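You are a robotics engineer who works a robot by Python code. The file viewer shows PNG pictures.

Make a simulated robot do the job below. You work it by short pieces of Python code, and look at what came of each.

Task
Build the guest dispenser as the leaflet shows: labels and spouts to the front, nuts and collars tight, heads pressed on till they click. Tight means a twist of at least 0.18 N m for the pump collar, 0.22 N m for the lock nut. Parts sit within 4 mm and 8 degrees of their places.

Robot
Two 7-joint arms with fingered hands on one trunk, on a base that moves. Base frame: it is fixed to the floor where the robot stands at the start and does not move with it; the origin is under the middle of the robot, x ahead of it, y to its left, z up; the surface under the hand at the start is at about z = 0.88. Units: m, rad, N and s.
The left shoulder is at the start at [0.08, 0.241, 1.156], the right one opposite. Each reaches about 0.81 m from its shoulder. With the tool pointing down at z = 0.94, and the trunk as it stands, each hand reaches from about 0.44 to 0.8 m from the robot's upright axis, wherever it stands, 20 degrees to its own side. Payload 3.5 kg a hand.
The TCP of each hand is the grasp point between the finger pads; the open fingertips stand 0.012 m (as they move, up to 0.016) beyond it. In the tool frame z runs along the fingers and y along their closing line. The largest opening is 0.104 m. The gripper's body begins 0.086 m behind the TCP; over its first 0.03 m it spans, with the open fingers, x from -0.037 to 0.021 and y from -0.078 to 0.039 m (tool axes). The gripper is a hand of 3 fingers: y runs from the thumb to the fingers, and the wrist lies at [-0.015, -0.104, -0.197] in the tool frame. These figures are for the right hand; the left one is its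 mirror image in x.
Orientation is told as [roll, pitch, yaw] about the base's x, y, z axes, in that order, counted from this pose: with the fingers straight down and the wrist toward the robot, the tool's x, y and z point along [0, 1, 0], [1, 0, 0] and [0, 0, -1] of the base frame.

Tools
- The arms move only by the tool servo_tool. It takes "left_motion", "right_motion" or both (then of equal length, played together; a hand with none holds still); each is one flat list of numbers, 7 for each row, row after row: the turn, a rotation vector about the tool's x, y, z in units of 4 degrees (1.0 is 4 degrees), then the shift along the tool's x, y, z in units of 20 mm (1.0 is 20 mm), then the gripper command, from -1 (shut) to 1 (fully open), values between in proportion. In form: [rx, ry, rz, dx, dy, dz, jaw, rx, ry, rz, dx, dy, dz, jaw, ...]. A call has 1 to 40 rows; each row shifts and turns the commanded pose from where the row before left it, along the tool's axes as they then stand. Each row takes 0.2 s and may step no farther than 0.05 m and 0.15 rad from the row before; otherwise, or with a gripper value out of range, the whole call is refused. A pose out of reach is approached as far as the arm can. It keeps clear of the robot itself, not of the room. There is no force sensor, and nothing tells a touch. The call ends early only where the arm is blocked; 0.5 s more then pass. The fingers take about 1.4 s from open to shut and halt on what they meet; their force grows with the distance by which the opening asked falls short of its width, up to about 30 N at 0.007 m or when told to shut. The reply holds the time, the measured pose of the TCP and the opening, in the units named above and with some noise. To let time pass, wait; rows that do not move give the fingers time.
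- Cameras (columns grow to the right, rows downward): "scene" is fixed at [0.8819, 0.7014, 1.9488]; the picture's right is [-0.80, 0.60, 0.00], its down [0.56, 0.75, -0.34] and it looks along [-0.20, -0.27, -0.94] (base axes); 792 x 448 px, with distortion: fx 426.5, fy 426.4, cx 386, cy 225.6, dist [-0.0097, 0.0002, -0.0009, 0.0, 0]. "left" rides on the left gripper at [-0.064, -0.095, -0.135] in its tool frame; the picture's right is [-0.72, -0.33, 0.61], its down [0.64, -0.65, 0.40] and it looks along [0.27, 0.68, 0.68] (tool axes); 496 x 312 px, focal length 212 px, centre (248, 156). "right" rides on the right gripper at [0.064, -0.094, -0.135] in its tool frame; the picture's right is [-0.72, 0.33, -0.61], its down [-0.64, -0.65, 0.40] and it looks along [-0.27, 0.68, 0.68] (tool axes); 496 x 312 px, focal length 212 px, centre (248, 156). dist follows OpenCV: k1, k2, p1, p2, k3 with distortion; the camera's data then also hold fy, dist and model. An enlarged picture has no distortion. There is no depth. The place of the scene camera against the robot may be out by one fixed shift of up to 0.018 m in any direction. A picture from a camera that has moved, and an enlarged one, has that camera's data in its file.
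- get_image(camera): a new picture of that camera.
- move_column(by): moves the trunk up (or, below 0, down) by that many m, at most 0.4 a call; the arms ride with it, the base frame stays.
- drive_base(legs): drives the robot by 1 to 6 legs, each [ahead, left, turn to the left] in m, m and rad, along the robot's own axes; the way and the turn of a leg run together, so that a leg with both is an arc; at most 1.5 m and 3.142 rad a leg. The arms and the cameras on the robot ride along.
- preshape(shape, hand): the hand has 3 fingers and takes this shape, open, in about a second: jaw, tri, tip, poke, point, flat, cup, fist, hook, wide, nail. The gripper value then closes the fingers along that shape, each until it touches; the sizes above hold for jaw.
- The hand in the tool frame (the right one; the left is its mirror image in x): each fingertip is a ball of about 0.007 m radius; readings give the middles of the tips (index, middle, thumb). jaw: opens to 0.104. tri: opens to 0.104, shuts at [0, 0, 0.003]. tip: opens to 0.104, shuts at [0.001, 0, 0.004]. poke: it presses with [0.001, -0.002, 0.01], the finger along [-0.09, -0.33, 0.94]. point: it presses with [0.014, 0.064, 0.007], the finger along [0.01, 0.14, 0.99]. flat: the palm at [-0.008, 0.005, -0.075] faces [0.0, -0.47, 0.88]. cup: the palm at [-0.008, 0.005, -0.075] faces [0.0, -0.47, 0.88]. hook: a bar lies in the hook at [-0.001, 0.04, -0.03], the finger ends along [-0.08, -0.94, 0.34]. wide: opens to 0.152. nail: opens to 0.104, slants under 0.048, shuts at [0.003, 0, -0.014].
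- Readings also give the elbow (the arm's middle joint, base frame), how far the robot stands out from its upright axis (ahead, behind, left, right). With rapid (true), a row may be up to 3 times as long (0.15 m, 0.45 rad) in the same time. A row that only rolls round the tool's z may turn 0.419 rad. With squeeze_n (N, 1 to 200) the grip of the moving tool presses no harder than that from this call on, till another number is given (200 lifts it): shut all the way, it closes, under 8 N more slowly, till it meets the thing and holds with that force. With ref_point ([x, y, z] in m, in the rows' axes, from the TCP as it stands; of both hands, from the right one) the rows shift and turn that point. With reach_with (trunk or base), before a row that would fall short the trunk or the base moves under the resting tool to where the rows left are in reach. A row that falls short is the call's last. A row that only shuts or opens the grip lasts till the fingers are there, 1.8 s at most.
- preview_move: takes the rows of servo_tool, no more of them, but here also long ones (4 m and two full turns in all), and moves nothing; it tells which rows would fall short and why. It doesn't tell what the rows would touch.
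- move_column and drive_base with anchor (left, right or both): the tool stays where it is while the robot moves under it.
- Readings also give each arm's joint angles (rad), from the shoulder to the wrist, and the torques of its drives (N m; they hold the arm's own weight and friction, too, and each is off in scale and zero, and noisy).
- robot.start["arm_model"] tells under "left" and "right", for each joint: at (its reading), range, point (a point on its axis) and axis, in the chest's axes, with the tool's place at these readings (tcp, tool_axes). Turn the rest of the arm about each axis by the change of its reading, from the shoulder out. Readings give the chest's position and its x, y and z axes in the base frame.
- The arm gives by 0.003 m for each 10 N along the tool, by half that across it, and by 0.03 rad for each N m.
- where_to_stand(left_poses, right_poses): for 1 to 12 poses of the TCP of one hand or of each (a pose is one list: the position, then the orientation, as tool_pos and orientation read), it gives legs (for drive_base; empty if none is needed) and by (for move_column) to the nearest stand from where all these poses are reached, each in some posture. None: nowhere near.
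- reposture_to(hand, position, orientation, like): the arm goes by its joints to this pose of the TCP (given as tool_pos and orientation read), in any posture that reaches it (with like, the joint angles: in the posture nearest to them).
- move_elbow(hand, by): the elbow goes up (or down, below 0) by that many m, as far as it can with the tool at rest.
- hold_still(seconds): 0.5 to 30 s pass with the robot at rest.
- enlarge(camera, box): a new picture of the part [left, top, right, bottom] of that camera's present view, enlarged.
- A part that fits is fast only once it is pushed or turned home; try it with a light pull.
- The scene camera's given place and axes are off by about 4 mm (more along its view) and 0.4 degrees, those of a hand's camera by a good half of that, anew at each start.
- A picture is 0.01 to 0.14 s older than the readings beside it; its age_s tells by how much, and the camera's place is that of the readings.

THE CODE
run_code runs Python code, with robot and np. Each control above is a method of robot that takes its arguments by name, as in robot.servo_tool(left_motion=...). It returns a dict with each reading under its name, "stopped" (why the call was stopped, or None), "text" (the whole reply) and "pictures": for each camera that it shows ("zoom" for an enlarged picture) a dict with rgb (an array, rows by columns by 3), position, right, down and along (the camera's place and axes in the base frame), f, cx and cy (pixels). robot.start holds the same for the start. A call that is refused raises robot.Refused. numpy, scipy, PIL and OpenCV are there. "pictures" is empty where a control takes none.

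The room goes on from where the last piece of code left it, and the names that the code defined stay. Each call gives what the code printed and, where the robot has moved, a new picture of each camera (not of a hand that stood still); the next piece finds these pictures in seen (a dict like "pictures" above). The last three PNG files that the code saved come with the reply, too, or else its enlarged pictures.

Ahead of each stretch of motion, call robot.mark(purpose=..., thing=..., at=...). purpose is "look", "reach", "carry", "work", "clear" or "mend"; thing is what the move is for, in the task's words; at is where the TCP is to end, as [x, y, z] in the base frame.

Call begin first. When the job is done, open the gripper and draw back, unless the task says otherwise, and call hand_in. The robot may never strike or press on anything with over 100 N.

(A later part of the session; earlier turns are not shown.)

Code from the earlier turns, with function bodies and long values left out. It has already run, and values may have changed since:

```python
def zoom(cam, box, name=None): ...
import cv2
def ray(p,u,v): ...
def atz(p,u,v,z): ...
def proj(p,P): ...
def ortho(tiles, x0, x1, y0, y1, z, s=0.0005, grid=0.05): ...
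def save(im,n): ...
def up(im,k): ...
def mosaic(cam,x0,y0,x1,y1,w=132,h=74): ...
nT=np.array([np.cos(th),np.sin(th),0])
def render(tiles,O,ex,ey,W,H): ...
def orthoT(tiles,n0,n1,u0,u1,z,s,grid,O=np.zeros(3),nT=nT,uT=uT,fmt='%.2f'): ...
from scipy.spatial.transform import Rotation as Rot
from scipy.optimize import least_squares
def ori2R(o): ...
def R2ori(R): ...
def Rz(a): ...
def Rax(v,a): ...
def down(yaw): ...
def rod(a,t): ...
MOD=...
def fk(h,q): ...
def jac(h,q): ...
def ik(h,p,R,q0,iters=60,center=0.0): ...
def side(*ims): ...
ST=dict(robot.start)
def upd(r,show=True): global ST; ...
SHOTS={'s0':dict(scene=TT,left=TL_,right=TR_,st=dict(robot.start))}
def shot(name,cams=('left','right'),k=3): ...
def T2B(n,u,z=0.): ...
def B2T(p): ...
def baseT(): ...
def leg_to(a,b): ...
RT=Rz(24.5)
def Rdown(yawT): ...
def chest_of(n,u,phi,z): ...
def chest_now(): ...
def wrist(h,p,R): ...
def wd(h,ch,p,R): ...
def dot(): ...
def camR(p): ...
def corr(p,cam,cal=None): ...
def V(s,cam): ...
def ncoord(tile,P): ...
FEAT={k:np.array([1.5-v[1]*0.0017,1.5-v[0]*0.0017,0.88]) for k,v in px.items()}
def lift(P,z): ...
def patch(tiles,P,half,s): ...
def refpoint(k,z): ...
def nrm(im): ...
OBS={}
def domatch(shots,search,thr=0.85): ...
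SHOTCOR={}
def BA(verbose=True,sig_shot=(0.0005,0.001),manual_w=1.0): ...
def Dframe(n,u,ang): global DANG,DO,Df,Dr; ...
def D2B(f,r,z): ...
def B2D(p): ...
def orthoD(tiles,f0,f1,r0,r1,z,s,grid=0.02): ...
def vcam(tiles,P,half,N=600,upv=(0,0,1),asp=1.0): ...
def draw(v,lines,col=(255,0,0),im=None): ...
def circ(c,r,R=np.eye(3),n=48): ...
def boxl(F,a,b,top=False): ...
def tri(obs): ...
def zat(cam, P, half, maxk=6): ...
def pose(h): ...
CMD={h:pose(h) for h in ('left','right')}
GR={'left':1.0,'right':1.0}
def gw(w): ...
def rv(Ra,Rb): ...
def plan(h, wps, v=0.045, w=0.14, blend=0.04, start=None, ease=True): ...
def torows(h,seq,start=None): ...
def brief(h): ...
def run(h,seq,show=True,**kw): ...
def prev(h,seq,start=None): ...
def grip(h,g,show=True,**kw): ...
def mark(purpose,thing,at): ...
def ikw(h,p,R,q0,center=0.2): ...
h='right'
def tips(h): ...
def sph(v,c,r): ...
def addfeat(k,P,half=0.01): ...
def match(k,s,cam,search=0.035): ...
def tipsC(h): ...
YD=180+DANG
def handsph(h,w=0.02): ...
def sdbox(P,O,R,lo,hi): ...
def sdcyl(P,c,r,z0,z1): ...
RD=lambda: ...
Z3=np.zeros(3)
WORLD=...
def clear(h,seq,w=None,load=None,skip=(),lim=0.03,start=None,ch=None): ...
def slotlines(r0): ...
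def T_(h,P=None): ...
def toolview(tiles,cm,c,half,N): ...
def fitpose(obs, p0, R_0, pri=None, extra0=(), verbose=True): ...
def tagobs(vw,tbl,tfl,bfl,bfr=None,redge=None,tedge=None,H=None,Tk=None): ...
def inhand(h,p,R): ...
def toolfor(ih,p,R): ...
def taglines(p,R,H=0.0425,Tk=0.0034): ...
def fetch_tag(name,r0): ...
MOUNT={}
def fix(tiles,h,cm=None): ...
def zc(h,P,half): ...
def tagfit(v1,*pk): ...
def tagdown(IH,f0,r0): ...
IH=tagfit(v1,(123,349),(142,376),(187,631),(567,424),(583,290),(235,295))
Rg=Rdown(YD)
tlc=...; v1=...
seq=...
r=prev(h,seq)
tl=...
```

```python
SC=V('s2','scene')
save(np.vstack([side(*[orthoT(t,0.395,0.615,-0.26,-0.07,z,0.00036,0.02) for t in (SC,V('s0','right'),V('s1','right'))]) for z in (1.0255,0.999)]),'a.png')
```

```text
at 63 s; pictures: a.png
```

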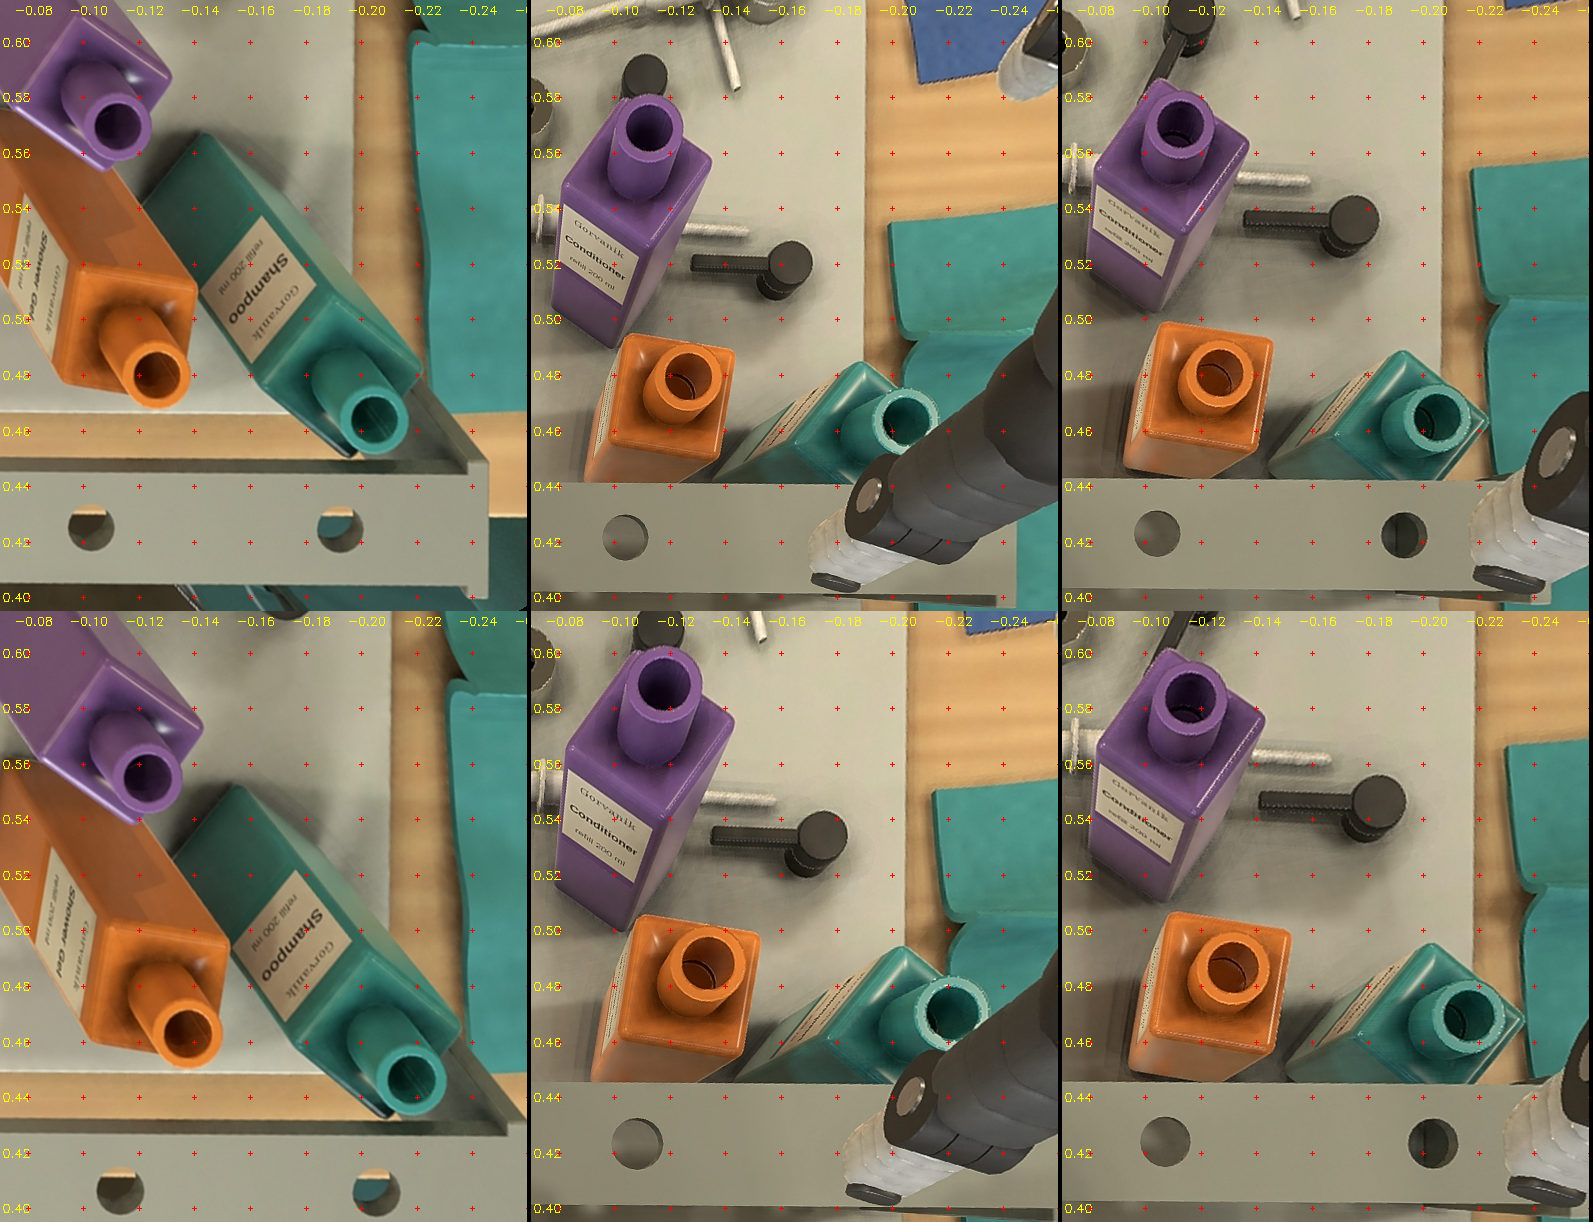

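```python
BOT={'purple':(0.570,-0.113,145.5),'orange':(0.480,-0.126,82.2),'teal':(0.464,-0.2045,48.7)}
def botsd(c,ang): return lambda P:np.minimum(sdbox(P,c*[1,1,0],Rz(ang+24.5),(-0.0225,-0.0225,0.88),(0.0225,0.0225,1.0)),sdcyl(P,c,0.0125,0.88,1.027))
for k in 'POT': WORLD.pop('bot'+k,None)
for k,(n_,u_,a_) in BOT.items(): WORLD['bot'+k]=botsd(T2B(n_,u_),a_)
WORLD['rack']=lambda P:sdbox(P,Z3,RT,(0.40,-0.246,1.015),(0.4435,0.04,1.023))
WORLD['rackleg2']=lambda P:sdbox(P,Z3,RT,(0.397,-0.247,0.88),(0.448,-0.238,1.023))
WORLD['tags']=lambda P:sdbox(P,DO,RD(),(0.027,-0.108,0.88),(0.037,0.108,0.935))
h='right'; park=T2B(0.842,0.407,1.07)
mark('clear','orange tag',park)
grip(h,gw(0.028),show=False)
p=CMD[h][0]
seq=plan(h,[(p+[0,0,0.07],Rdown(175),None,0.04),(D2B(-0.055,0.11,1.065),Rdown(195),None),(park,Rdown(265),gw(0.052))],blend=0.04)
clear(h,seq,skip=('wells','table')); r=prev(h,seq); assert 'every row is in reach' in r['text']
run(h,seq)
def drive(legs):
    old=(T2B(*baseT()[:2]),baseT()[2]); r=upd(robot.drive_base(legs=legs),False); new=(T2B(*baseT()[:2]),baseT()[2]); Rr=Rz(new[1]-old[1])
    for hh in CMD: CMD[hh]=(new[0]+Rr@(CMD[hh][0]-old[0]),Rr@CMD[hh][1])
    print('base',np.round(baseT(),3),r['stopped']); return r
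d=shot('s8',('right',)); SHOTS['s8']['cmd']=dict(CMD); dot()
print(leg_to(baseT(),(1.32,-0.235,125)))
```

```text
clear: {'postR': (15, 5, 'z0.00'), 'tags': (6, 1, 'z0.00')} wrist dist 0.30..0.46 rows 15
15 rows: every row is in reach
right fingertips at the last pose, as now bent (base frame): [[0.61, 0.701, 1.066], [0.594, 0.696, 1.066], [0.59, 0.74, 1.067]]
t 68.0 right T [0.8419 0.4055 1.0706] D [-0.0916  0.3897  1.0706] oriT [ -0.1  -0.2 -95. ] w 0.0505 | err mm [-0.1 -1.5  0.6] deg [-0.18 -0.    0.03] 
   q [1.143, 1.817, -1.162, 1.522, 2.323, -1.269, -1.314] tq [3.26, 8.34, 5.21, -0.94, 0.35, 0.13, 0.04] el [1.11 0.57 1.29] chest z 1.2582 stopped: None
[0.02630099454155244, 0.40172357131543524, -1.5289180754480631]
at 68 s; pictures: scene, right, dot.png
```

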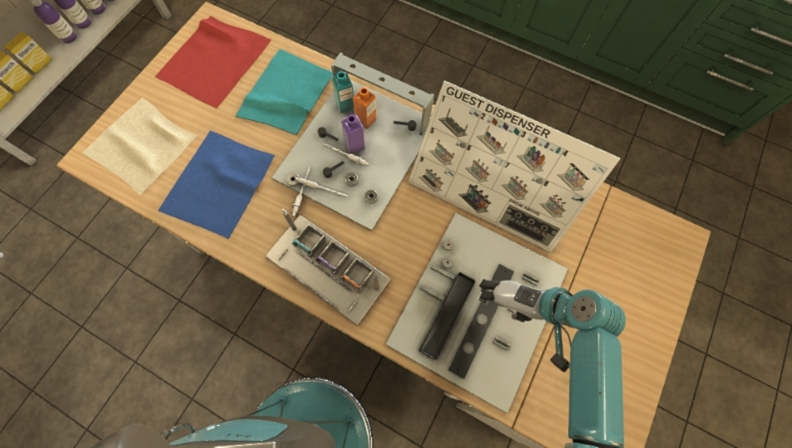

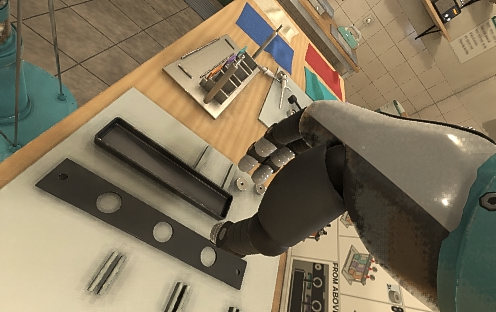

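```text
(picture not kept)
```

```python
print(ST['right_fingertips'])
mark('reach','purple bottle',T2B(0.76,-0.13,1.21))
drive([leg_to(baseT(),(1.32,-0.235,125))]); brief('left')
ch=chest_now(); print('shoulder',B2T(ch[0]+ch[1]@MOD['left']['pt'][1]).round(3))
d=shot('s9',('left',)); SHOTS['s9']['cmd']=dict(CMD); dot()
```

```text
[[0.0058, 0.0327, 0.0035], [-0.0117, 0.0332, 0.0037], [0.0003, -0.0331, 0.0034]]
base [  1.327  -0.239 126.933] None
t 72.0 left T [ 0.767  -0.1461  1.2088] D [-0.0933 -0.167   1.2088] oriT [1.000e-01 1.000e-01 1.269e+02] w 0.1034 | err mm [-2.9  4.4 -0.8] deg [ 0.1   0.07 -0.4 ] 
   q [0.976, 1.333, -0.209, 2.1, 1.389, -1.721, 0.569] tq [6.15, 9.13, 6.73, -0.58, -0.28, 0.38, 0.06] el [ 0.82 -0.46  1.23] chest z 1.2574 stopped: None
shoulder [ 1.102 -0.342  1.256]
at 72 s; pictures: scene, right, left, dot.png
```

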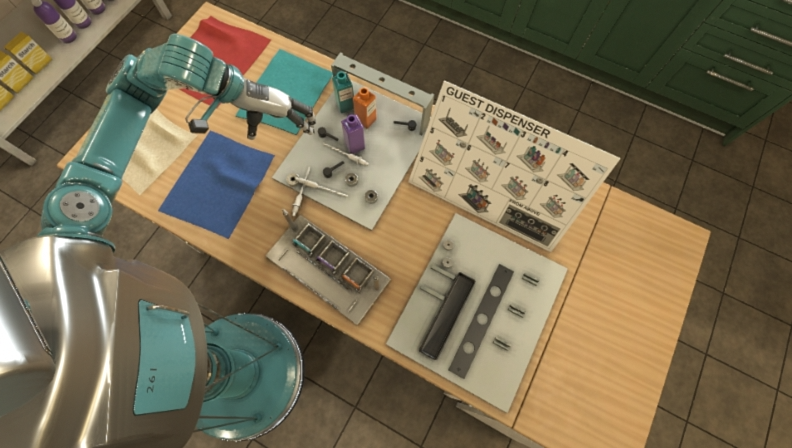

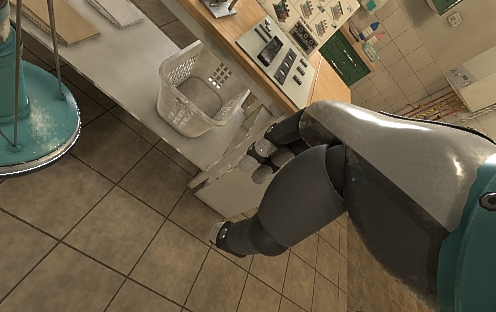

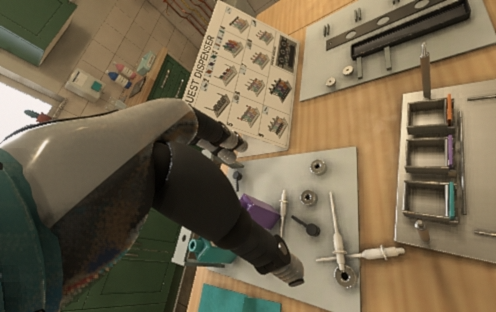

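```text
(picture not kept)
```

```python
def campose(h,t=None):
    t=robot.get_image(camera=h)['pictures'][h] if t is None else t
    R=camR(t)@MOUNT[h][1].T; return t['position']-R@MOUNT[h][0],R
def resync(h):
    p1,R1=pose(h); p2,R2=campose(h); print('tcp vs cam',((p1-p2)*1000).round(1),np.degrees(rv(R1,R2)).round(2))
    CMD[h]=((p1+p2)/2,Rot.from_matrix([R1,R2]).mean().as_matrix())
resync('left')
addfeat('h1',T2B(0.682,-0.1285,0.912),0.014); addfeat('h2',T2B(0.585,-0.213,0.912),0.014); addfeat('H1',T2B(0.9193,0.4075,0.892),0.018)
domatch(['s7','s8','s9'],0.008,0.85); domatch(['s0','s1','s3','s4'],0.006,0.85); keys=BA(1,sig_shot=(0.0008,0.0015))
for k in keys:
    if k[0] in 'hHNmp' or k[:3] in('bar','col') or k in('bP','bO','bT'): print(k,B2T(FEAT[k]).round(4),sum(1 for o in OBS if o[2]==k),end='; ')
print({v:(c*1000).round(1) for v,c in SHOTCOR.items() if v[0] in('s7','s8','s9')})
SC=V('s2','scene')
save(side(*[orthoT(t,0.39,0.86,-0.27,0.07,0.912,0.00042,0.02) for t in (SC,V('s9','left'))]),'a.png')
```

```text
tcp vs cam [0.9 0.7 0.4] [ 0.09  0.06 -0.11]
s7 right mB1(0.89 -0 -0) col2(0.86 -1 +0)
s8 right b2(0.97 -0 +2) b3(0.94 +2 -1) b4(0.98 +2 +2) t1(0.94 +1 -1) r1(0.96 +2 +3) r2(0.95 +2 +3) r3(0.89 +3 +4) c3(0.92 +2 +3) c4(0.98 +2 +4) T2(0.85 +5 +2) mB2(0.89 +0 +1) barh(0.96 +1 -1) H2(0.96 -0 -0) Hc1(0.99 +0 -1) Hc2(0.97 -0 -1) N1(0.89 +1 -1) H1(0.91 -0 -0)
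s9 left mB2(0.93 -2 -2) col1(0.88 -1 -2) col2(0.88 -1 -2) bT(0.92 -0 -2) p3t(0.86 -2 -2) H2(0.87 -3 -3) Hc1(0.97 -2 -1) Hc2(0.97 -1 -4) N1(0.88 -2 -2) N2(0.86 -2 -3)
s0 left b2(0.99 -1 +1) barh(0.93 -0 +0) H2(0.90 -1 +0) Hc1(0.94 -0 -0) Hc2(0.98 -0 -0)
s0 right b1(0.99 +0 -1) b2(0.99 +0 -0) b3(0.99 -0 -1) t2(0.96 +0 -0) t3(0.96 +1 -1) c2(0.91 +0 -0) mB1(0.86 +0 +0) col1(0.86 -0 -0) bP(0.94 -0 -0) bO(0.86 +0 -0) p3t(0.87 -0 -0)
s1 left b2(0.99 +0 -1) b3(0.98 +0 -0) t2(0.94 +0 -2) mB2(0.87 +0 -0) col1(0.89 +0 -0) col2(0.91 +0 -0) bP(0.88 -0 -1) barh(0.93 -0 -0) Hc1(0.95 -0 -0) Hc2(0.98 -0 -1) N2(0.87 -0 -0)
s1 right b1(0.98 +2 -1) b2(0.99 +2 -0) b3(0.99 +2 -1) t2(0.95 +2 -0) t3(0.98 +1 -1) mB1(0.89 +1 -0) mB2(0.86 +1 -1) col1(0.91 +1 -0) col2(0.93 +1 -1) bP(0.95 +1 -0) bO(0.85 +1 -0) bT(0.93 +1 -0) p3t(0.88 +1 -1)
s3 left b1(1.00 -1 -1) b2(0.99 -1 -1) b3(0.98 -1 -1) b4(1.00 -1 -1) t1(0.95 -1 -0) r1(0.99 -2 -1) r2(0.99 -2 -1) c2(0.97 -1 -1) c3(0.98 -1 -1) c4(0.99 -2 -2) T1(0.93 -1 -1) T2(0.90 -3 -2)
s3 right b1(1.00 +0 +0) b2(0.99 +0 +1) b3(0.99 +1 +1) b4(1.00 +1 +1) t1(0.97 +1 +1) t2(0.91 +1 +1) t3(0.96 +1 +1) r1(0.99 +0 +0) r2(0.99 +1 +1) r3(0.98 +1 +1) c2(0.97 +0 +1) c3(0.98 +1 +1) c4(0.99 +0 +1) T2(0.88 +1 +1) mB1(0.93 +1 -1) p3t(0.91 +1 +1) p1t(0.87 +1 +0) h1(0.88 +2 -1)
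s4 left b1(0.99 +0 +0) b2(0.99 +0 -0) b3(0.96 +1 -0) b4(0.99 +1 +0) t1(0.92 +2 +0) r1(0.99 +1 +1) r2(0.99 +1 +0) c2(0.97 +0 +0) c3(0.97 +1 +0) c4(0.99 +1 +1) T2(0.88 +3 +1)
s4 right b1(1.00 +1 +0) b2(0.99 +0 +0) b3(0.99 +0 -0) b4(1.00 +0 -0) t1(0.95 +0 +0) t3(0.96 +0 -0) r1(0.99 +1 -1) r2(0.99 +0 -0) r3(0.98 +0 -1) c2(0.98 +1 -0) c3(0.98 +1 -0) c4(0.99 +1 -0) T2(0.88 +0 -1) mB1(0.85 -0 -1) mB2(0.88 -0 +1)
left [-2.3  1.3  1.1 -4.4  0.9  1.8] sd [1.2 0.9 1.3 1.  1.1 0.9]
right [ 1.9  1.6  1.4 -1.6  2.2 -1.3] sd [1.2 0.9 1.3 1.  1.  0.9]
scene [ -1.2 -14.7  -1.2   3.6   2.8   4.1] sd [1.4 1.4 1.9 1.1 1.1 0.8]
rms mm 0.27 0.15
big []
H1 [0.9188 0.4073 0.891 ] 1; H2 [0.8408 0.407  0.8923] 4; Hc1 [0.694  0.4273 0.8933] 6; Hc2 [0.694  0.3853 0.8927] 6; N1 [0.7535 0.2683 0.9047] 3; N2 [0.7096 0.2503 0.9047] 3; bO [ 0.4799 -0.1265  1.0251] 2; bP [ 0.5693 -0.1128  1.0249] 3; bT [ 0.464  -0.205   1.0248] 3; barh [0.7633 0.4067 0.8922] 6; col1 [0.6885 0.007  0.9061] 4; col2 [ 0.6694 -0.0653  0.906 ] 4; h1 [ 0.6804 -0.13    0.9085] 1; mB1 [ 0.7632 -0.2672  0.8898] 5; mB2 [0.766  0.0513 0.8898] 5; p1t [ 0.6055 -0.1957  0.8948] 1; p3t [ 0.6906 -0.1895  0.8951] 4; {('s7', 'right'): array([-0.2,  0. ,  0.1, -0.2, -0.3,  0.1]), ('s8', 'right'): array([ 0.2,  0.4, -0.5, -0.2,  0.9,  0.7]), ('s9', 'left'): array([ 0.4, -0.7, -0.7,  1.2,  1. ,  0.1])}
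at 72 s; pictures: a.png
```

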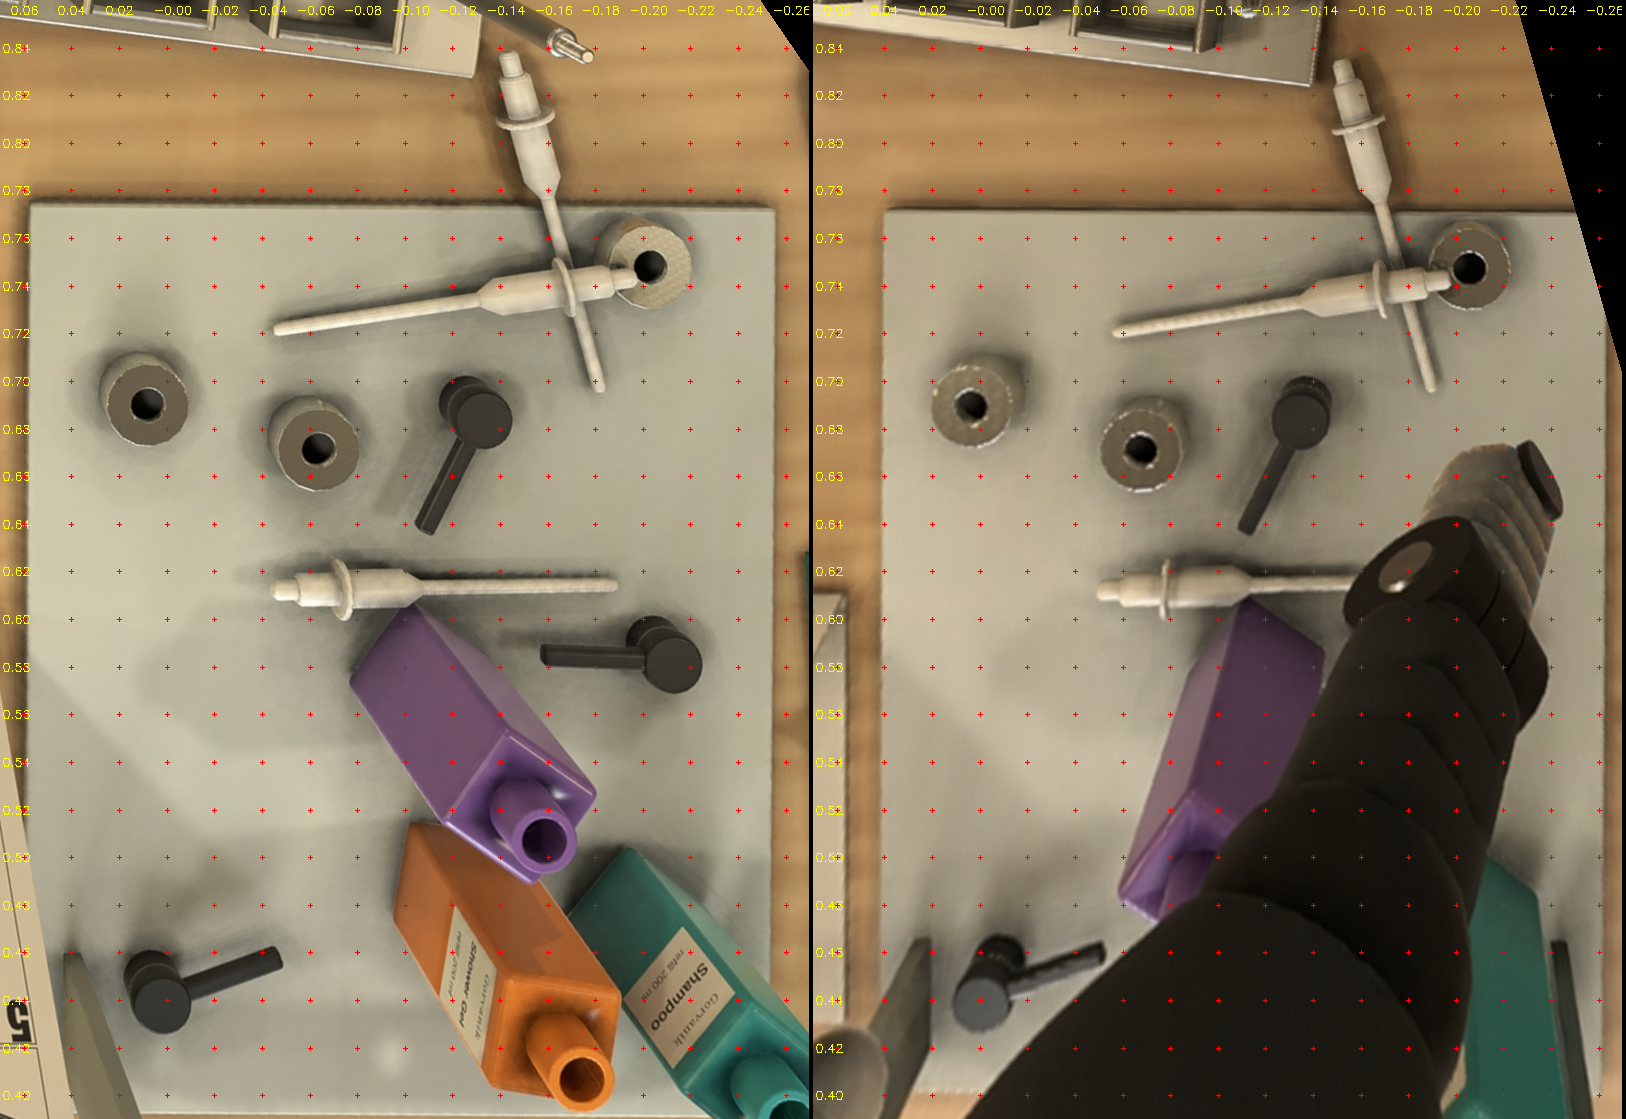

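```python
h='left'
def preshape(h,shape):
    r=upd(robot.preshape(shape=shape,hand=h),False); GR[h]=1.0; print(shape,ST[h+'_fingertips'],ST[h+'_grip_width']); return r
pg=T2B(0.5695,-0.113,1.0165)
mark('reach','purple bottle',pg)
preshape(h,'tri')
seq=plan(h,[(pg+[0,0,0.05],Rdown(205),gw(0.048)),(pg,None,None,0.025)],blend=0.03)
clear(h,seq); prev(h,seq)
```

```text
tri [[-0.0085, 0.0585, 0.0027], [0.0086, 0.0581, 0.0031], [-0.0003, -0.0592, 0.002]] 0.102
clear: {'botpurple': (5, 14, 'z0.00'), 'botorange': (27, 14, 'z-0.02')} wrist dist 0.34..0.51 rows 14
14 rows: every row is in reach
left fingertips at the last pose, as now bent (base frame): [[0.521, 0.095, 1.014], [0.533, 0.083, 1.013], [0.603, 0.179, 1.015]]
at 73 s; pictures: scene
```

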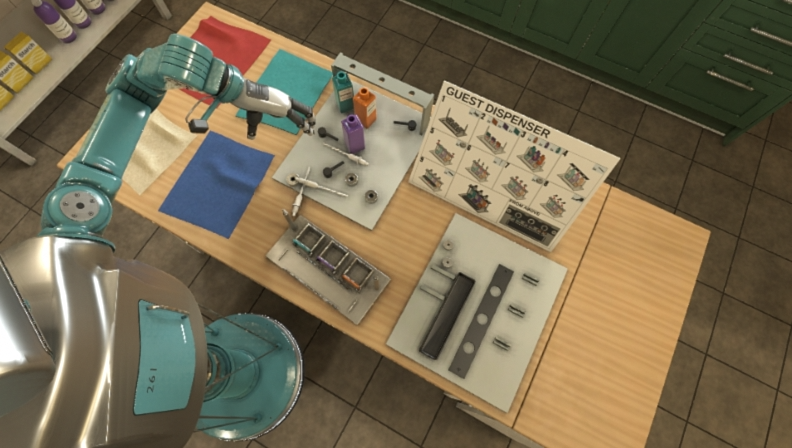

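```python
run(h,seq); print(ST['left_fingertips'])
def botlines(c,R):
    F=lambda x,y,z: c+R@np.array([x,y,z])   # origin at the neck's top, z up, x = label normal
    return boxl(F,(-0.0225,-0.0225,-0.136),(0.0225,0.0225,-0.0265))+[circ(c,0.0125,R),circ(c,0.00875,R)]
def check(h,P,half,lines,N=700,scene=True):
    tl=zat(h,P,half); tlc=fix(tl,h); print('reported minus commanded cam T',((B2T(tl[0]['position'])-B2T(tlc[0]['position']))*1000).round(1))
    v=vcam(tlc,P,half,N); ims=[draw(v,lines+[sph(v,t,0.007) for t in tipsC(h)])]; vs=None
    if scene:
        vs=vcam(zat('scene',P,half),P,half,N,upv=-nT); ims.append(draw(vs,lines+[sph(vs,t,0.007) for t in tipsC(h)]))
    save(side(*ims),'a.png'); return v,vs
n_,u_,a_=BOT['purple']
v,vs=check(h,pg-[0,0,0.01],0.05,botlines(T2B(0.5693,-0.1128,1.025),Rz(a_+24.5)))
```

```text
t 76.2 left T [ 0.57   -0.1133  1.0176] D [-0.2929 -0.1603  1.0176] oriT [  -0.2    0.2 -155. ] w 0.0462 | err mm [ 0.5 -0.3  1.1] deg [ 0.29 -0.02 -0.02] 
   q [1.054, 0.82, -0.623, 1.253, 0.363, -1.768, 1.36] tq [11.76, 7.56, 5.94, 2.23, -0.67, 0.03, 0.02] el [ 0.82 -0.31  1.15] chest z 1.2574 stopped: None
[[-0.0078, 0.0301, 0.0039], [0.0093, 0.0311, 0.0031], [-0.0001, -0.0312, 0.0026]]
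reported minus commanded cam T [ 0.5 -0.1  0.6]
at 76 s; pictures: scene, left, a.png
```

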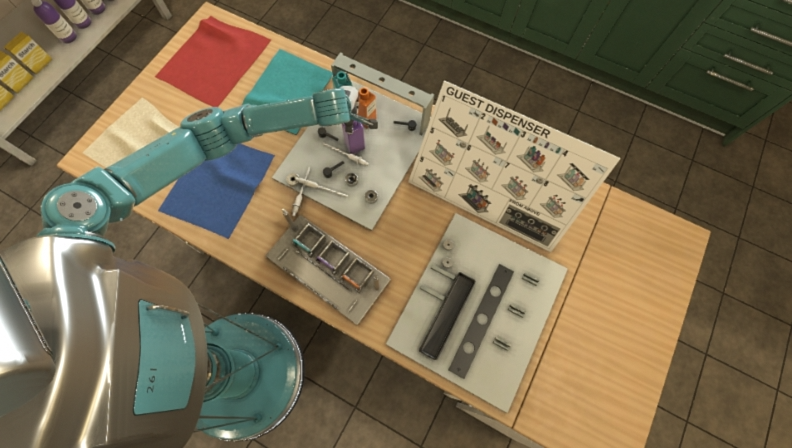

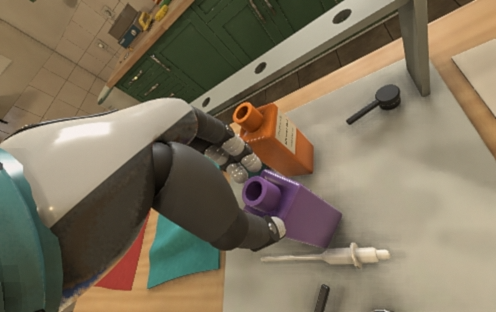

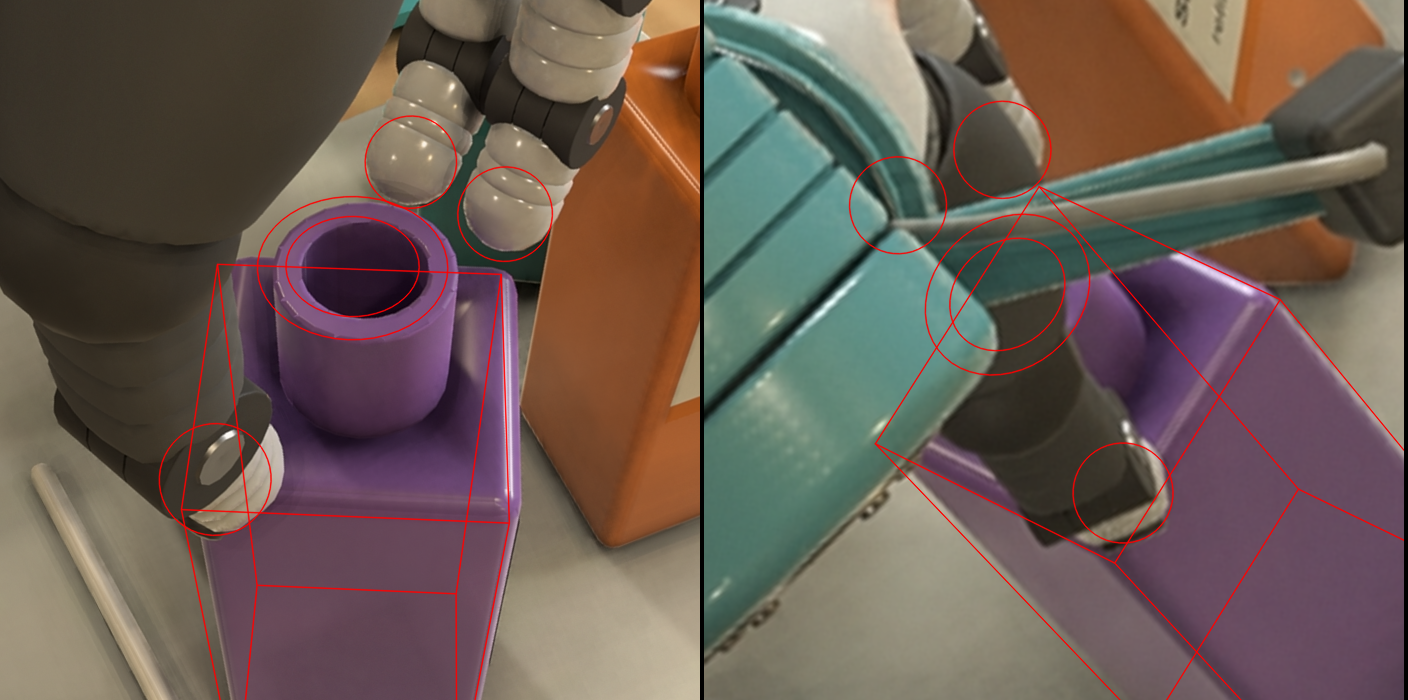

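```python
mark('carry','purple bottle',D2B(0,0,1.0195))
grip(h,-1,squeeze_n=28); print(ST['left_fingertips'])
def botload(ih):
    return np.array([np.r_[ih[0]+ih[1]@np.array([x,y,z]),0.002] for x in(-0.021,0.021) for y in (-0.021,0.021) for z in(-0.134,-0.1,-0.06,-0.03)])
del WORLD['botpurple']
IH=inhand(h,T2B(0.5695,-0.113,1.025),Rz(145.5+24.5)); Rb=Rz(DANG+24.5)
ph,Rh=toolfor(IH,D2B(0,0,0.942+0.136),Rb)
seq=plan(h,[(pg+[0,0,0.068],None,None,0.035),(T2B(0.73,-0.04,1.085),Rdown(125),None),(ph+[0,0,0.012],Rh,None),(ph,None,None,0.02)],blend=0.035)
clear(h,seq,w=0.025,load=botload(IH)); r=prev(h,seq); assert 'every row is in reach' in r['text']
run(h,seq); print(ST['left_fingertips'])
def welllines(r0,f0=0): return boxl(D2B,(f0-0.024,r0-0.024,0.892),(f0+0.024,r0+0.024,0.922),True)
def held(h,IH): p,R=CMD[h]; return p+R@IH[0],R@IH[1]
def check2(h,P,half,lines,green,N=800):
    tl=zat(h,P,half); tlc=fix(tl,h); print('reported minus commanded cam D',((B2D(tl[0]['position'])-B2D(tlc[0]['position']))*1000).round(1))
    global TLH,TLS
    TLH=tlc; TLS=zat('scene',P,half)
    v=vcam(tlc,P,half,N); vs=vcam(TLS,P,half,N,upv=-Df)
    save(side(*[draw(x,lines,im=draw(x,green,(0,255,0))) for x in (v,vs)]),'a.png'); return v,vs
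v,vs=check2(h,D2B(0,0,0.965),0.065,botlines(*held(h,IH)),welllines(0))
```

```text
t 78.0 left T [ 0.5699 -0.1133  1.0178] D [-0.293  -0.1604  1.0178] oriT [  -0.2    0.2 -155.1] w 0.0156 | err mm [ 0.4 -0.3  1.3] deg [ 0.29 -0.02 -0.13] 
   q [1.054, 0.82, -0.621, 1.255, 0.363, -1.768, 1.358] tq [11.69, 6.79, 5.78, 2.0, -0.79, 0.12, 0.07] el [ 0.82 -0.31  1.15] chest z 1.2573 stopped: None
[[-0.0074, 0.016, 0.0041], [0.0091, 0.0093, 0.0038], [0.0001, -0.0157, 0.0034]]
clear: {'table': (3, 1, 'load'), 'wells': (20, 23, 'load'), 'tags': (9, 23, 'load')} wrist dist 0.38..0.50 rows 23
23 rows: every row is in reach
left fingertips at the last pose, as now bent (base frame): [[0.811, 0.386, 1.065], [0.792, 0.384, 1.065], [0.795, 0.358, 1.066]]
t 83.4 left T [0.8802 0.007  1.0675] D [-1.2000e-03 -3.0000e-04  1.0675e+00] oriT [-0.2  0.  51.7] w 0.0045 | err mm [-1.2 -0.1 -2. ] deg [-0.04 -0.17 -0.25] 
   q [0.998, 0.812, -0.606, 1.794, 1.564, -1.529, -0.553] tq [10.72, 5.52, 7.13, 1.08, 0.56, 0.35, 0.03] el [ 0.82 -0.31  1.14] chest z 1.2591 stopped: None
[[-0.0094, 0.019, 0.0044], [0.0101, -0.0053, -0.0015], [-0.0007, -0.012, 0.0028]]
reported minus commanded cam D [-2.8 -0.2 -3.1]
at 83 s; pictures: scene, left, a.png
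```

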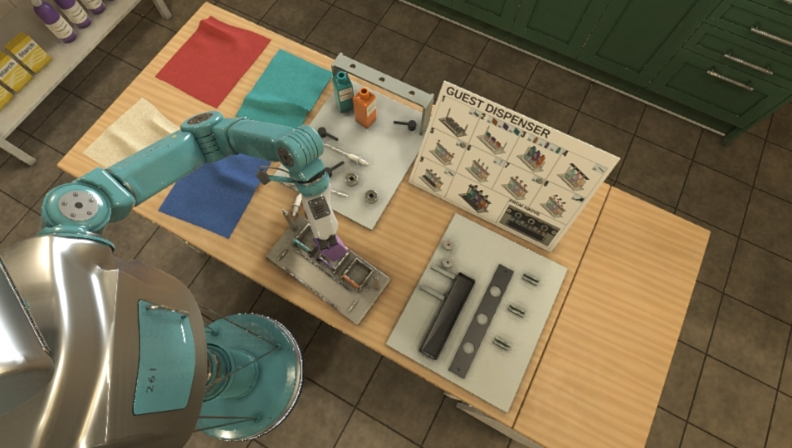

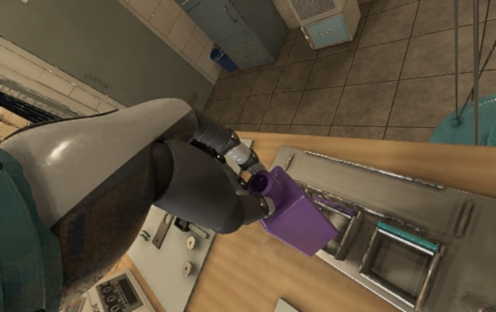

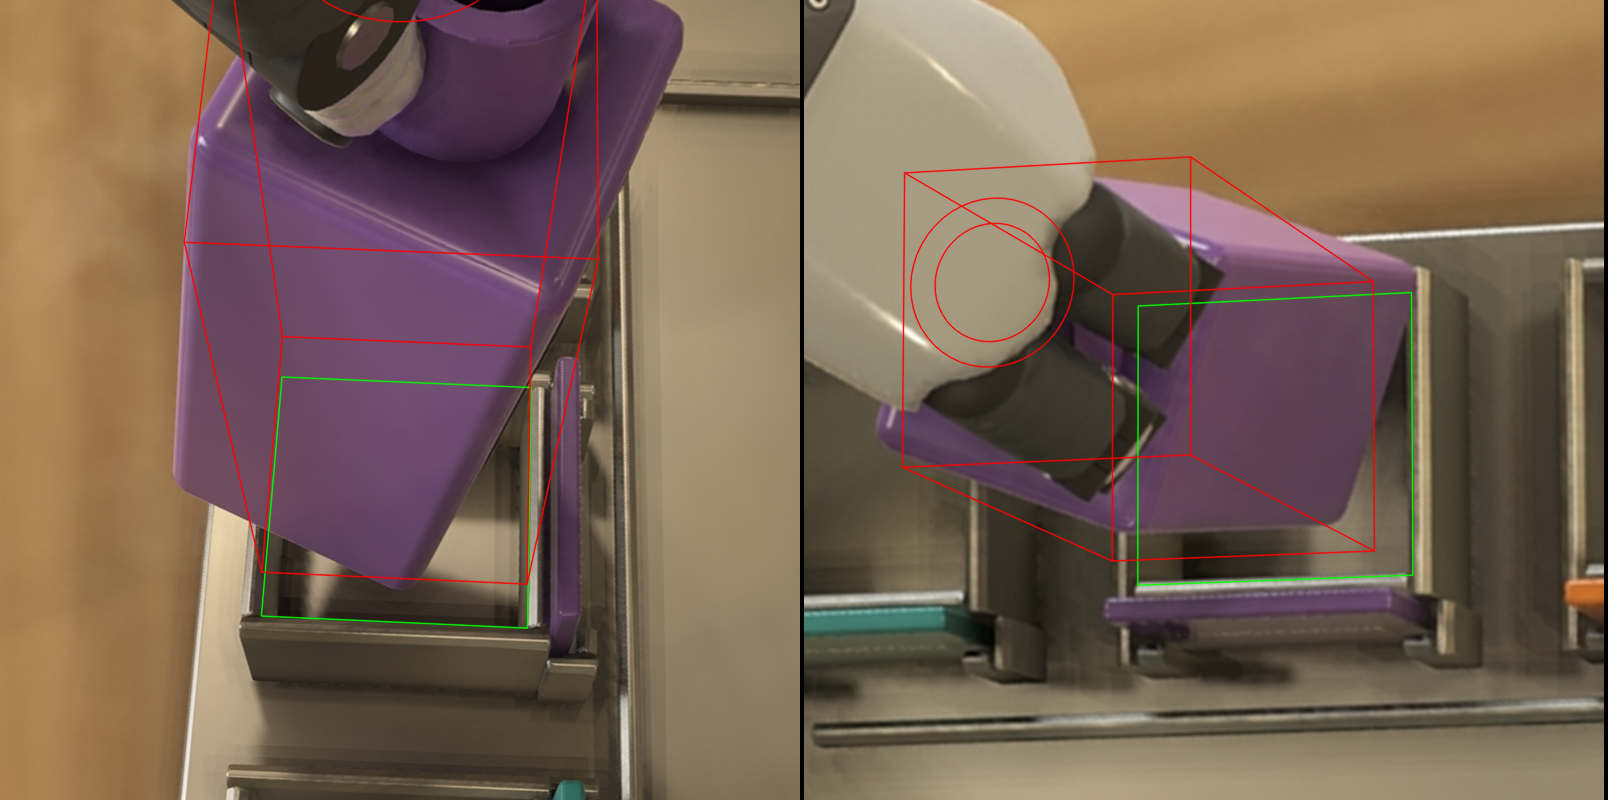

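```python
P=D2B(0,0,1.01); TLH=zc(h,P,0.085); TLS=zat('scene',P,0.07)
v=vcam(TLH,P+[0,0,0.01],0.075,900); vs=vcam(TLS,P,0.06,720,upv=-Df)
save(side(v['rgb'],vs['rgb']),'a.png')
```

```text
at 83 s; pictures: a.png
```

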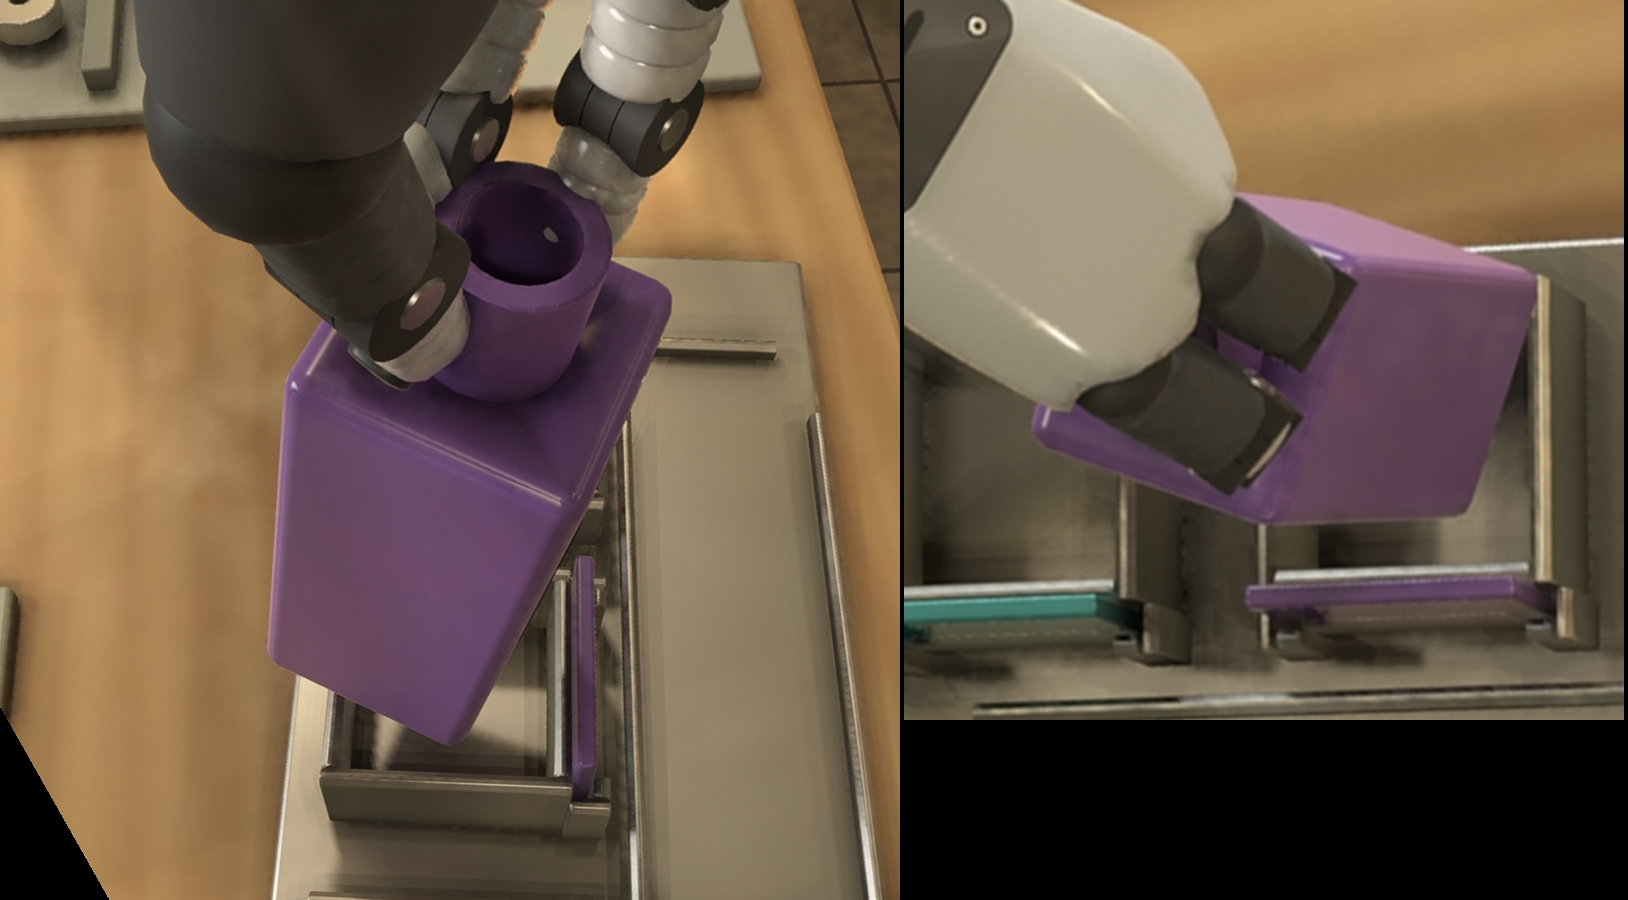

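```python
from scipy.spatial import ConvexHull
def sphpts(n=60):
    i=np.arange(n)+0.5; z=1-2*i/n; a=i*2.399963; return np.stack([np.sqrt(1-z*z)*np.cos(a),np.sqrt(1-z*z)*np.sin(a),z],1)
def rbox(lo,hi,r): return np.vstack([np.array([x,y,z])+r*sphpts(120) for x in(lo[0]+r,hi[0]-r) for y in(lo[1]+r,hi[1]-r) for z in(lo[2]+r,hi[2]-r)])
def cylp(r,z0,z1,n=48): return np.vstack([circ((0,0,z),r,n=n)[:-1] for z in(z0,z1)])
def hull_sd(poly_pts,q):
    H=ConvexHull(poly_pts); return (q@H.equations[:,:2].T+H.equations[:,2]).max(1)
def sil_sd(vw,parts,p,R,q): return np.min([hull_sd(proj(vw,p+m@R.T),q) for m in parts],0)
def contour(mask,step=4):
    m=cv2.morphologyEx(mask.astype(np.uint8),cv2.MORPH_OPEN,np.ones((3,3),np.uint8)); cs,_=cv2.findContours(m,cv2.RETR_EXTERNAL,cv2.CHAIN_APPROX_NONE)
    q=np.vstack([c[::step,0] for c in cs if len(c)>60]).astype(float); H,W=mask.shape
    return q[(q[:,0]>2)&(q[:,1]>2)&(q[:,0]<W-3)&(q[:,1]<H-3)]
def silfit(views,parts,p0,R_0,gates=(0.004,0.002,0.001),pri=None,extra0=(),shift_scene=0.001):
    x=np.r_[np.zeros(9),extra0]
    def tf(x): return p0+x[:3],Rot.from_rotvec(x[3:6]).as_matrix()@R_0
    def sd(x,vw,q):
        p,R=tf(x); p=p+(x[6:9] if vw['position'][2]>1.9 else 0); return (sil_sd(vw,parts(x[9:]) if callable(parts) else parts,p,R,q)+0.5)*np.linalg.norm(p-vw['position'])/vw['f']
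    for g in gates:
        sel=[(vw,q[np.abs(sd(x,vw,q))<g]) for vw,q in views]
        def res(x):
            e=np.concatenate([sd(x,vw,q) for vw,q in sel])/(g/4); e=e/np.sqrt(np.sqrt(1+e**2))*(g/4)/0.0003/3
            return np.r_[e,x[6:9]/shift_scene,x[:3]/0.01,x[3:6]/0.2,pri(x,*tf(x)) if pri else []]
        s=least_squares(res,x,x_scale=0.001,diff_step=None,max_nfev=30); x=s.x
    print('pts',[len(q) for _,q in sel],'rms mm',[round(float(np.sqrt((sd(x,vw,q)**2).mean())*1000),2) for vw,q in sel],'scene shift',(x[6:9]*1000).round(1),'extra',(x[9:]*1000).round(2),'sd',(np.sqrt(np.diag(np.linalg.pinv(s.jac.T@s.jac)))[:6]*1000).round(1))
    p,R=tf(x); ims=[]
    for vw,q in sel:
        im=vw['rgb'].copy(); pp=p+(x[6:9] if vw['position'][2]>1.9 else 0)
        for m in (parts(x[9:]) if callable(parts) else parts):
            P2=proj(vw,pp+m@R.T); cv2.polylines(im,[np.round(P2[ConvexHull(P2).vertices]*16).astype(np.int32)],True,(255,0,0),1,cv2.LINE_AA,4)
        for a in q: cv2.circle(im,(int(a[0]),int(a[1])),1,(0,255,0),-1)
        ims.append(im)
    return p,R,x,ims
def colmask(im,name):
    hs=cv2.cvtColor(cv2.GaussianBlur(im,(0,0),0.8),cv2.COLOR_RGB2HSV); H,S_,V_=hs[...,0].astype(int),hs[...,1],hs[...,2]
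    if name=='purple': return (H>125)&(H<175)&(S_>45)&(V_>15)
    if name=='teal': return (H>60)&(H<100)&(S_>60)&(V_>15)
    if name=='orange': return (H>3)&(H<15)&(S_>175)&(V_>40)
def botparts(e): return [rbox((-e[0]/2,-e[0]/2,-e[1]),(e[0]/2,e[0]/2,-e[2]),0.003),cylp(0.0123,-0.026,0)]
a=0.0215
ob=[(v,(-a,-a,-0.0275),(287,385)),(v,(a,-a,-0.0275),(566,512)),(v,(a,a,-0.0275),(672,290)),(v,(-a,-a,-0.135),(268,662)),(v,(a,-a,-0.135),(458,746)),(v,(0,0,0),(522,232)),
    (vs,(a,-a,-0.0275),(128,435)),(vs,(a,a,-0.0275),(364,520)),(vs,(-a,a,-0.0275),(454,262)),(vs,(a,a,-0.135),(562,514)),(vs,(-a,a,-0.135),(631,272))]
pb,Rb_,_=fitpose(ob,*held(h,IH))
bpri=lambda x,p,R:[(x[9]-0.045)/0.0007,(x[10]-0.136)/0.001,(x[11]-0.026)/0.001]
pb,Rb_,x,ims=silfit([(w,contour(colmask(w['rgb'],'purple'))) for w in (v,vs)],botparts,pb,Rb_,pri=bpri,extra0=(0.045,0.136,0.026))
def botrep(pb,Rb_,L=0.136): print('top D',B2D(pb).round(4),'bottom D',B2D(pb-Rb_[:,2]*L).round(4),'rot f,r,z deg',np.degrees(Rot.from_matrix(RD().T@Rb_).as_rotvec()).round(2))
botrep(pb,Rb_,x[10]); save(cv2.resize(side(*ims),None,fx=0.7,fy=0.7,interpolation=cv2.INTER_AREA),'a.png')
```

```text
fit mm [ 9.17 -0.52  0.23] deg [  0.09   8.53 -20.48] extra [] sd [0.14 0.21 0.27] [0.15 0.12 0.23] res [-0.3  2.9  1.7  3.4 -2.9  2.1  0.4 -2.5 -2.  -0.8 -0.3 -6.1  0.5  1.1
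  2.4  0.3 -1.6  0.5 -1.4 -0.5 -0.2  3.1]
pts [306, 252] rms mm [0.32, 0.22] scene shift [-0.3  0.1 -0.1] extra [ 44.98 135.89  25.8 ] sd [0.2 0.7 0.7 4.1 2.1 5.3]
top D [ 0.0092 -0.0023  1.0767] bottom D [-0.0107  0.0036  0.9424] rot f,r,z deg [  0.91   8.75 -20.89]
at 83 s; pictures: a.png
```

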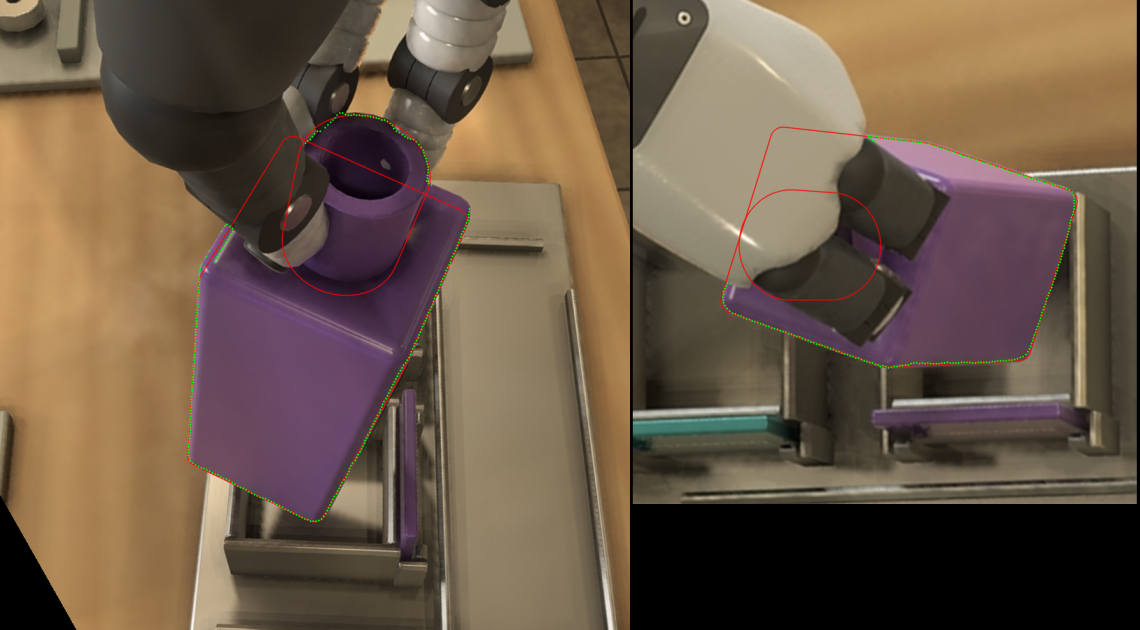

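```python
IH=inhand(h,pb,Rb_)
seq=plan(h,[(*toolfor(IH,D2B(-0.001,0,0.941+0.136),Rb),None,0.02),(*toolfor(IH,D2B(-0.001,0,0.928+0.136),Rb),None,0.012)],blend=0.003,w=0.12)
clear(h,seq,w=0.025,load=botload(IH)); r=prev(h,seq); assert 'every row is in reach' in r['text']
run(h,seq); print(ST['left_fingertips'])
def botlook(name,r0,gates=(0.004,0.002,0.001)):
    global TLH,TLS,v,vs
    P=held(h,IH)[0]-[0,0,0.075]; TLH=zc(h,P,0.085); TLS=zat('scene',P,0.07)
    v=vcam(TLH,P+[0,0,0.01],0.075,900); vs=vcam(TLS,P,0.06,720,upv=-Df)
    pb,Rb_,x,ims=silfit([(w,contour(colmask(w['rgb'],name))) for w in (v,vs)],botparts,*held(h,IH),gates=gates,pri=lambda x,p,R:[(x[9]-0.045)/0.0003,(x[10]-0.136)/0.0005,(x[11]-0.026)/0.0005],extra0=(0.045,0.136,0.026))
    botrep(pb,Rb_,x[10])
    save(np.vstack([cv2.resize(side(*ims),(1100,608),interpolation=cv2.INTER_AREA),side(*[orthoD(t,-0.04,0.042,r0-0.041,r0+0.041,0.922,0.00015,0.012) for t in (TLH,TLS)])[:,:1100]]),'a.png')
    return pb,Rb_
pb,Rb_=botlook('purple',0.0)
```

```text
clear: {'wells': (6, 6, 'load'), 'tags': (5, 6, 'load')} wrist dist 0.40..0.40 rows 6
6 rows: every row is in reach
left fingertips at the last pose, as now bent (base frame): [[0.797, 0.389, 1.052], [0.781, 0.362, 1.056], [0.793, 0.357, 1.052]]
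t 85.1 left T [0.8717 0.0054 1.0569] D [-0.0094 -0.003   1.0569] oriT [-8.4 -1.9 72.8] w 0.0045 | err mm [-0.5 -1.9  1.4] deg [-0.19  0.1  -0.19] 
   q [0.895, 0.871, -0.557, 1.84, 1.492, -1.4, -0.216] tq [9.95, 6.85, 7.11, 1.64, 0.52, 0.41, 0.0] el [ 0.83 -0.34  1.13] chest z 1.2591 stopped: None
[[-0.0094, 0.019, 0.0044], [0.0101, -0.0053, -0.0015], [-0.0007, -0.012, 0.0028]]
pts [322, 223] rms mm [0.32, 0.26] scene shift [-0.2 -0.2  0.1] extra [ 44.93 136.02  25.72] sd [0.2 0.5 0.7 2.8 2.3 6.3]
top D [-1.1000e-03 -2.0000e-04  1.0642e+00] bottom D [-2.500e-03  6.000e-04  9.282e-01] rot f,r,z deg [ 0.31  0.57 -0.37]
at 85 s; pictures: scene, left, a.png
```

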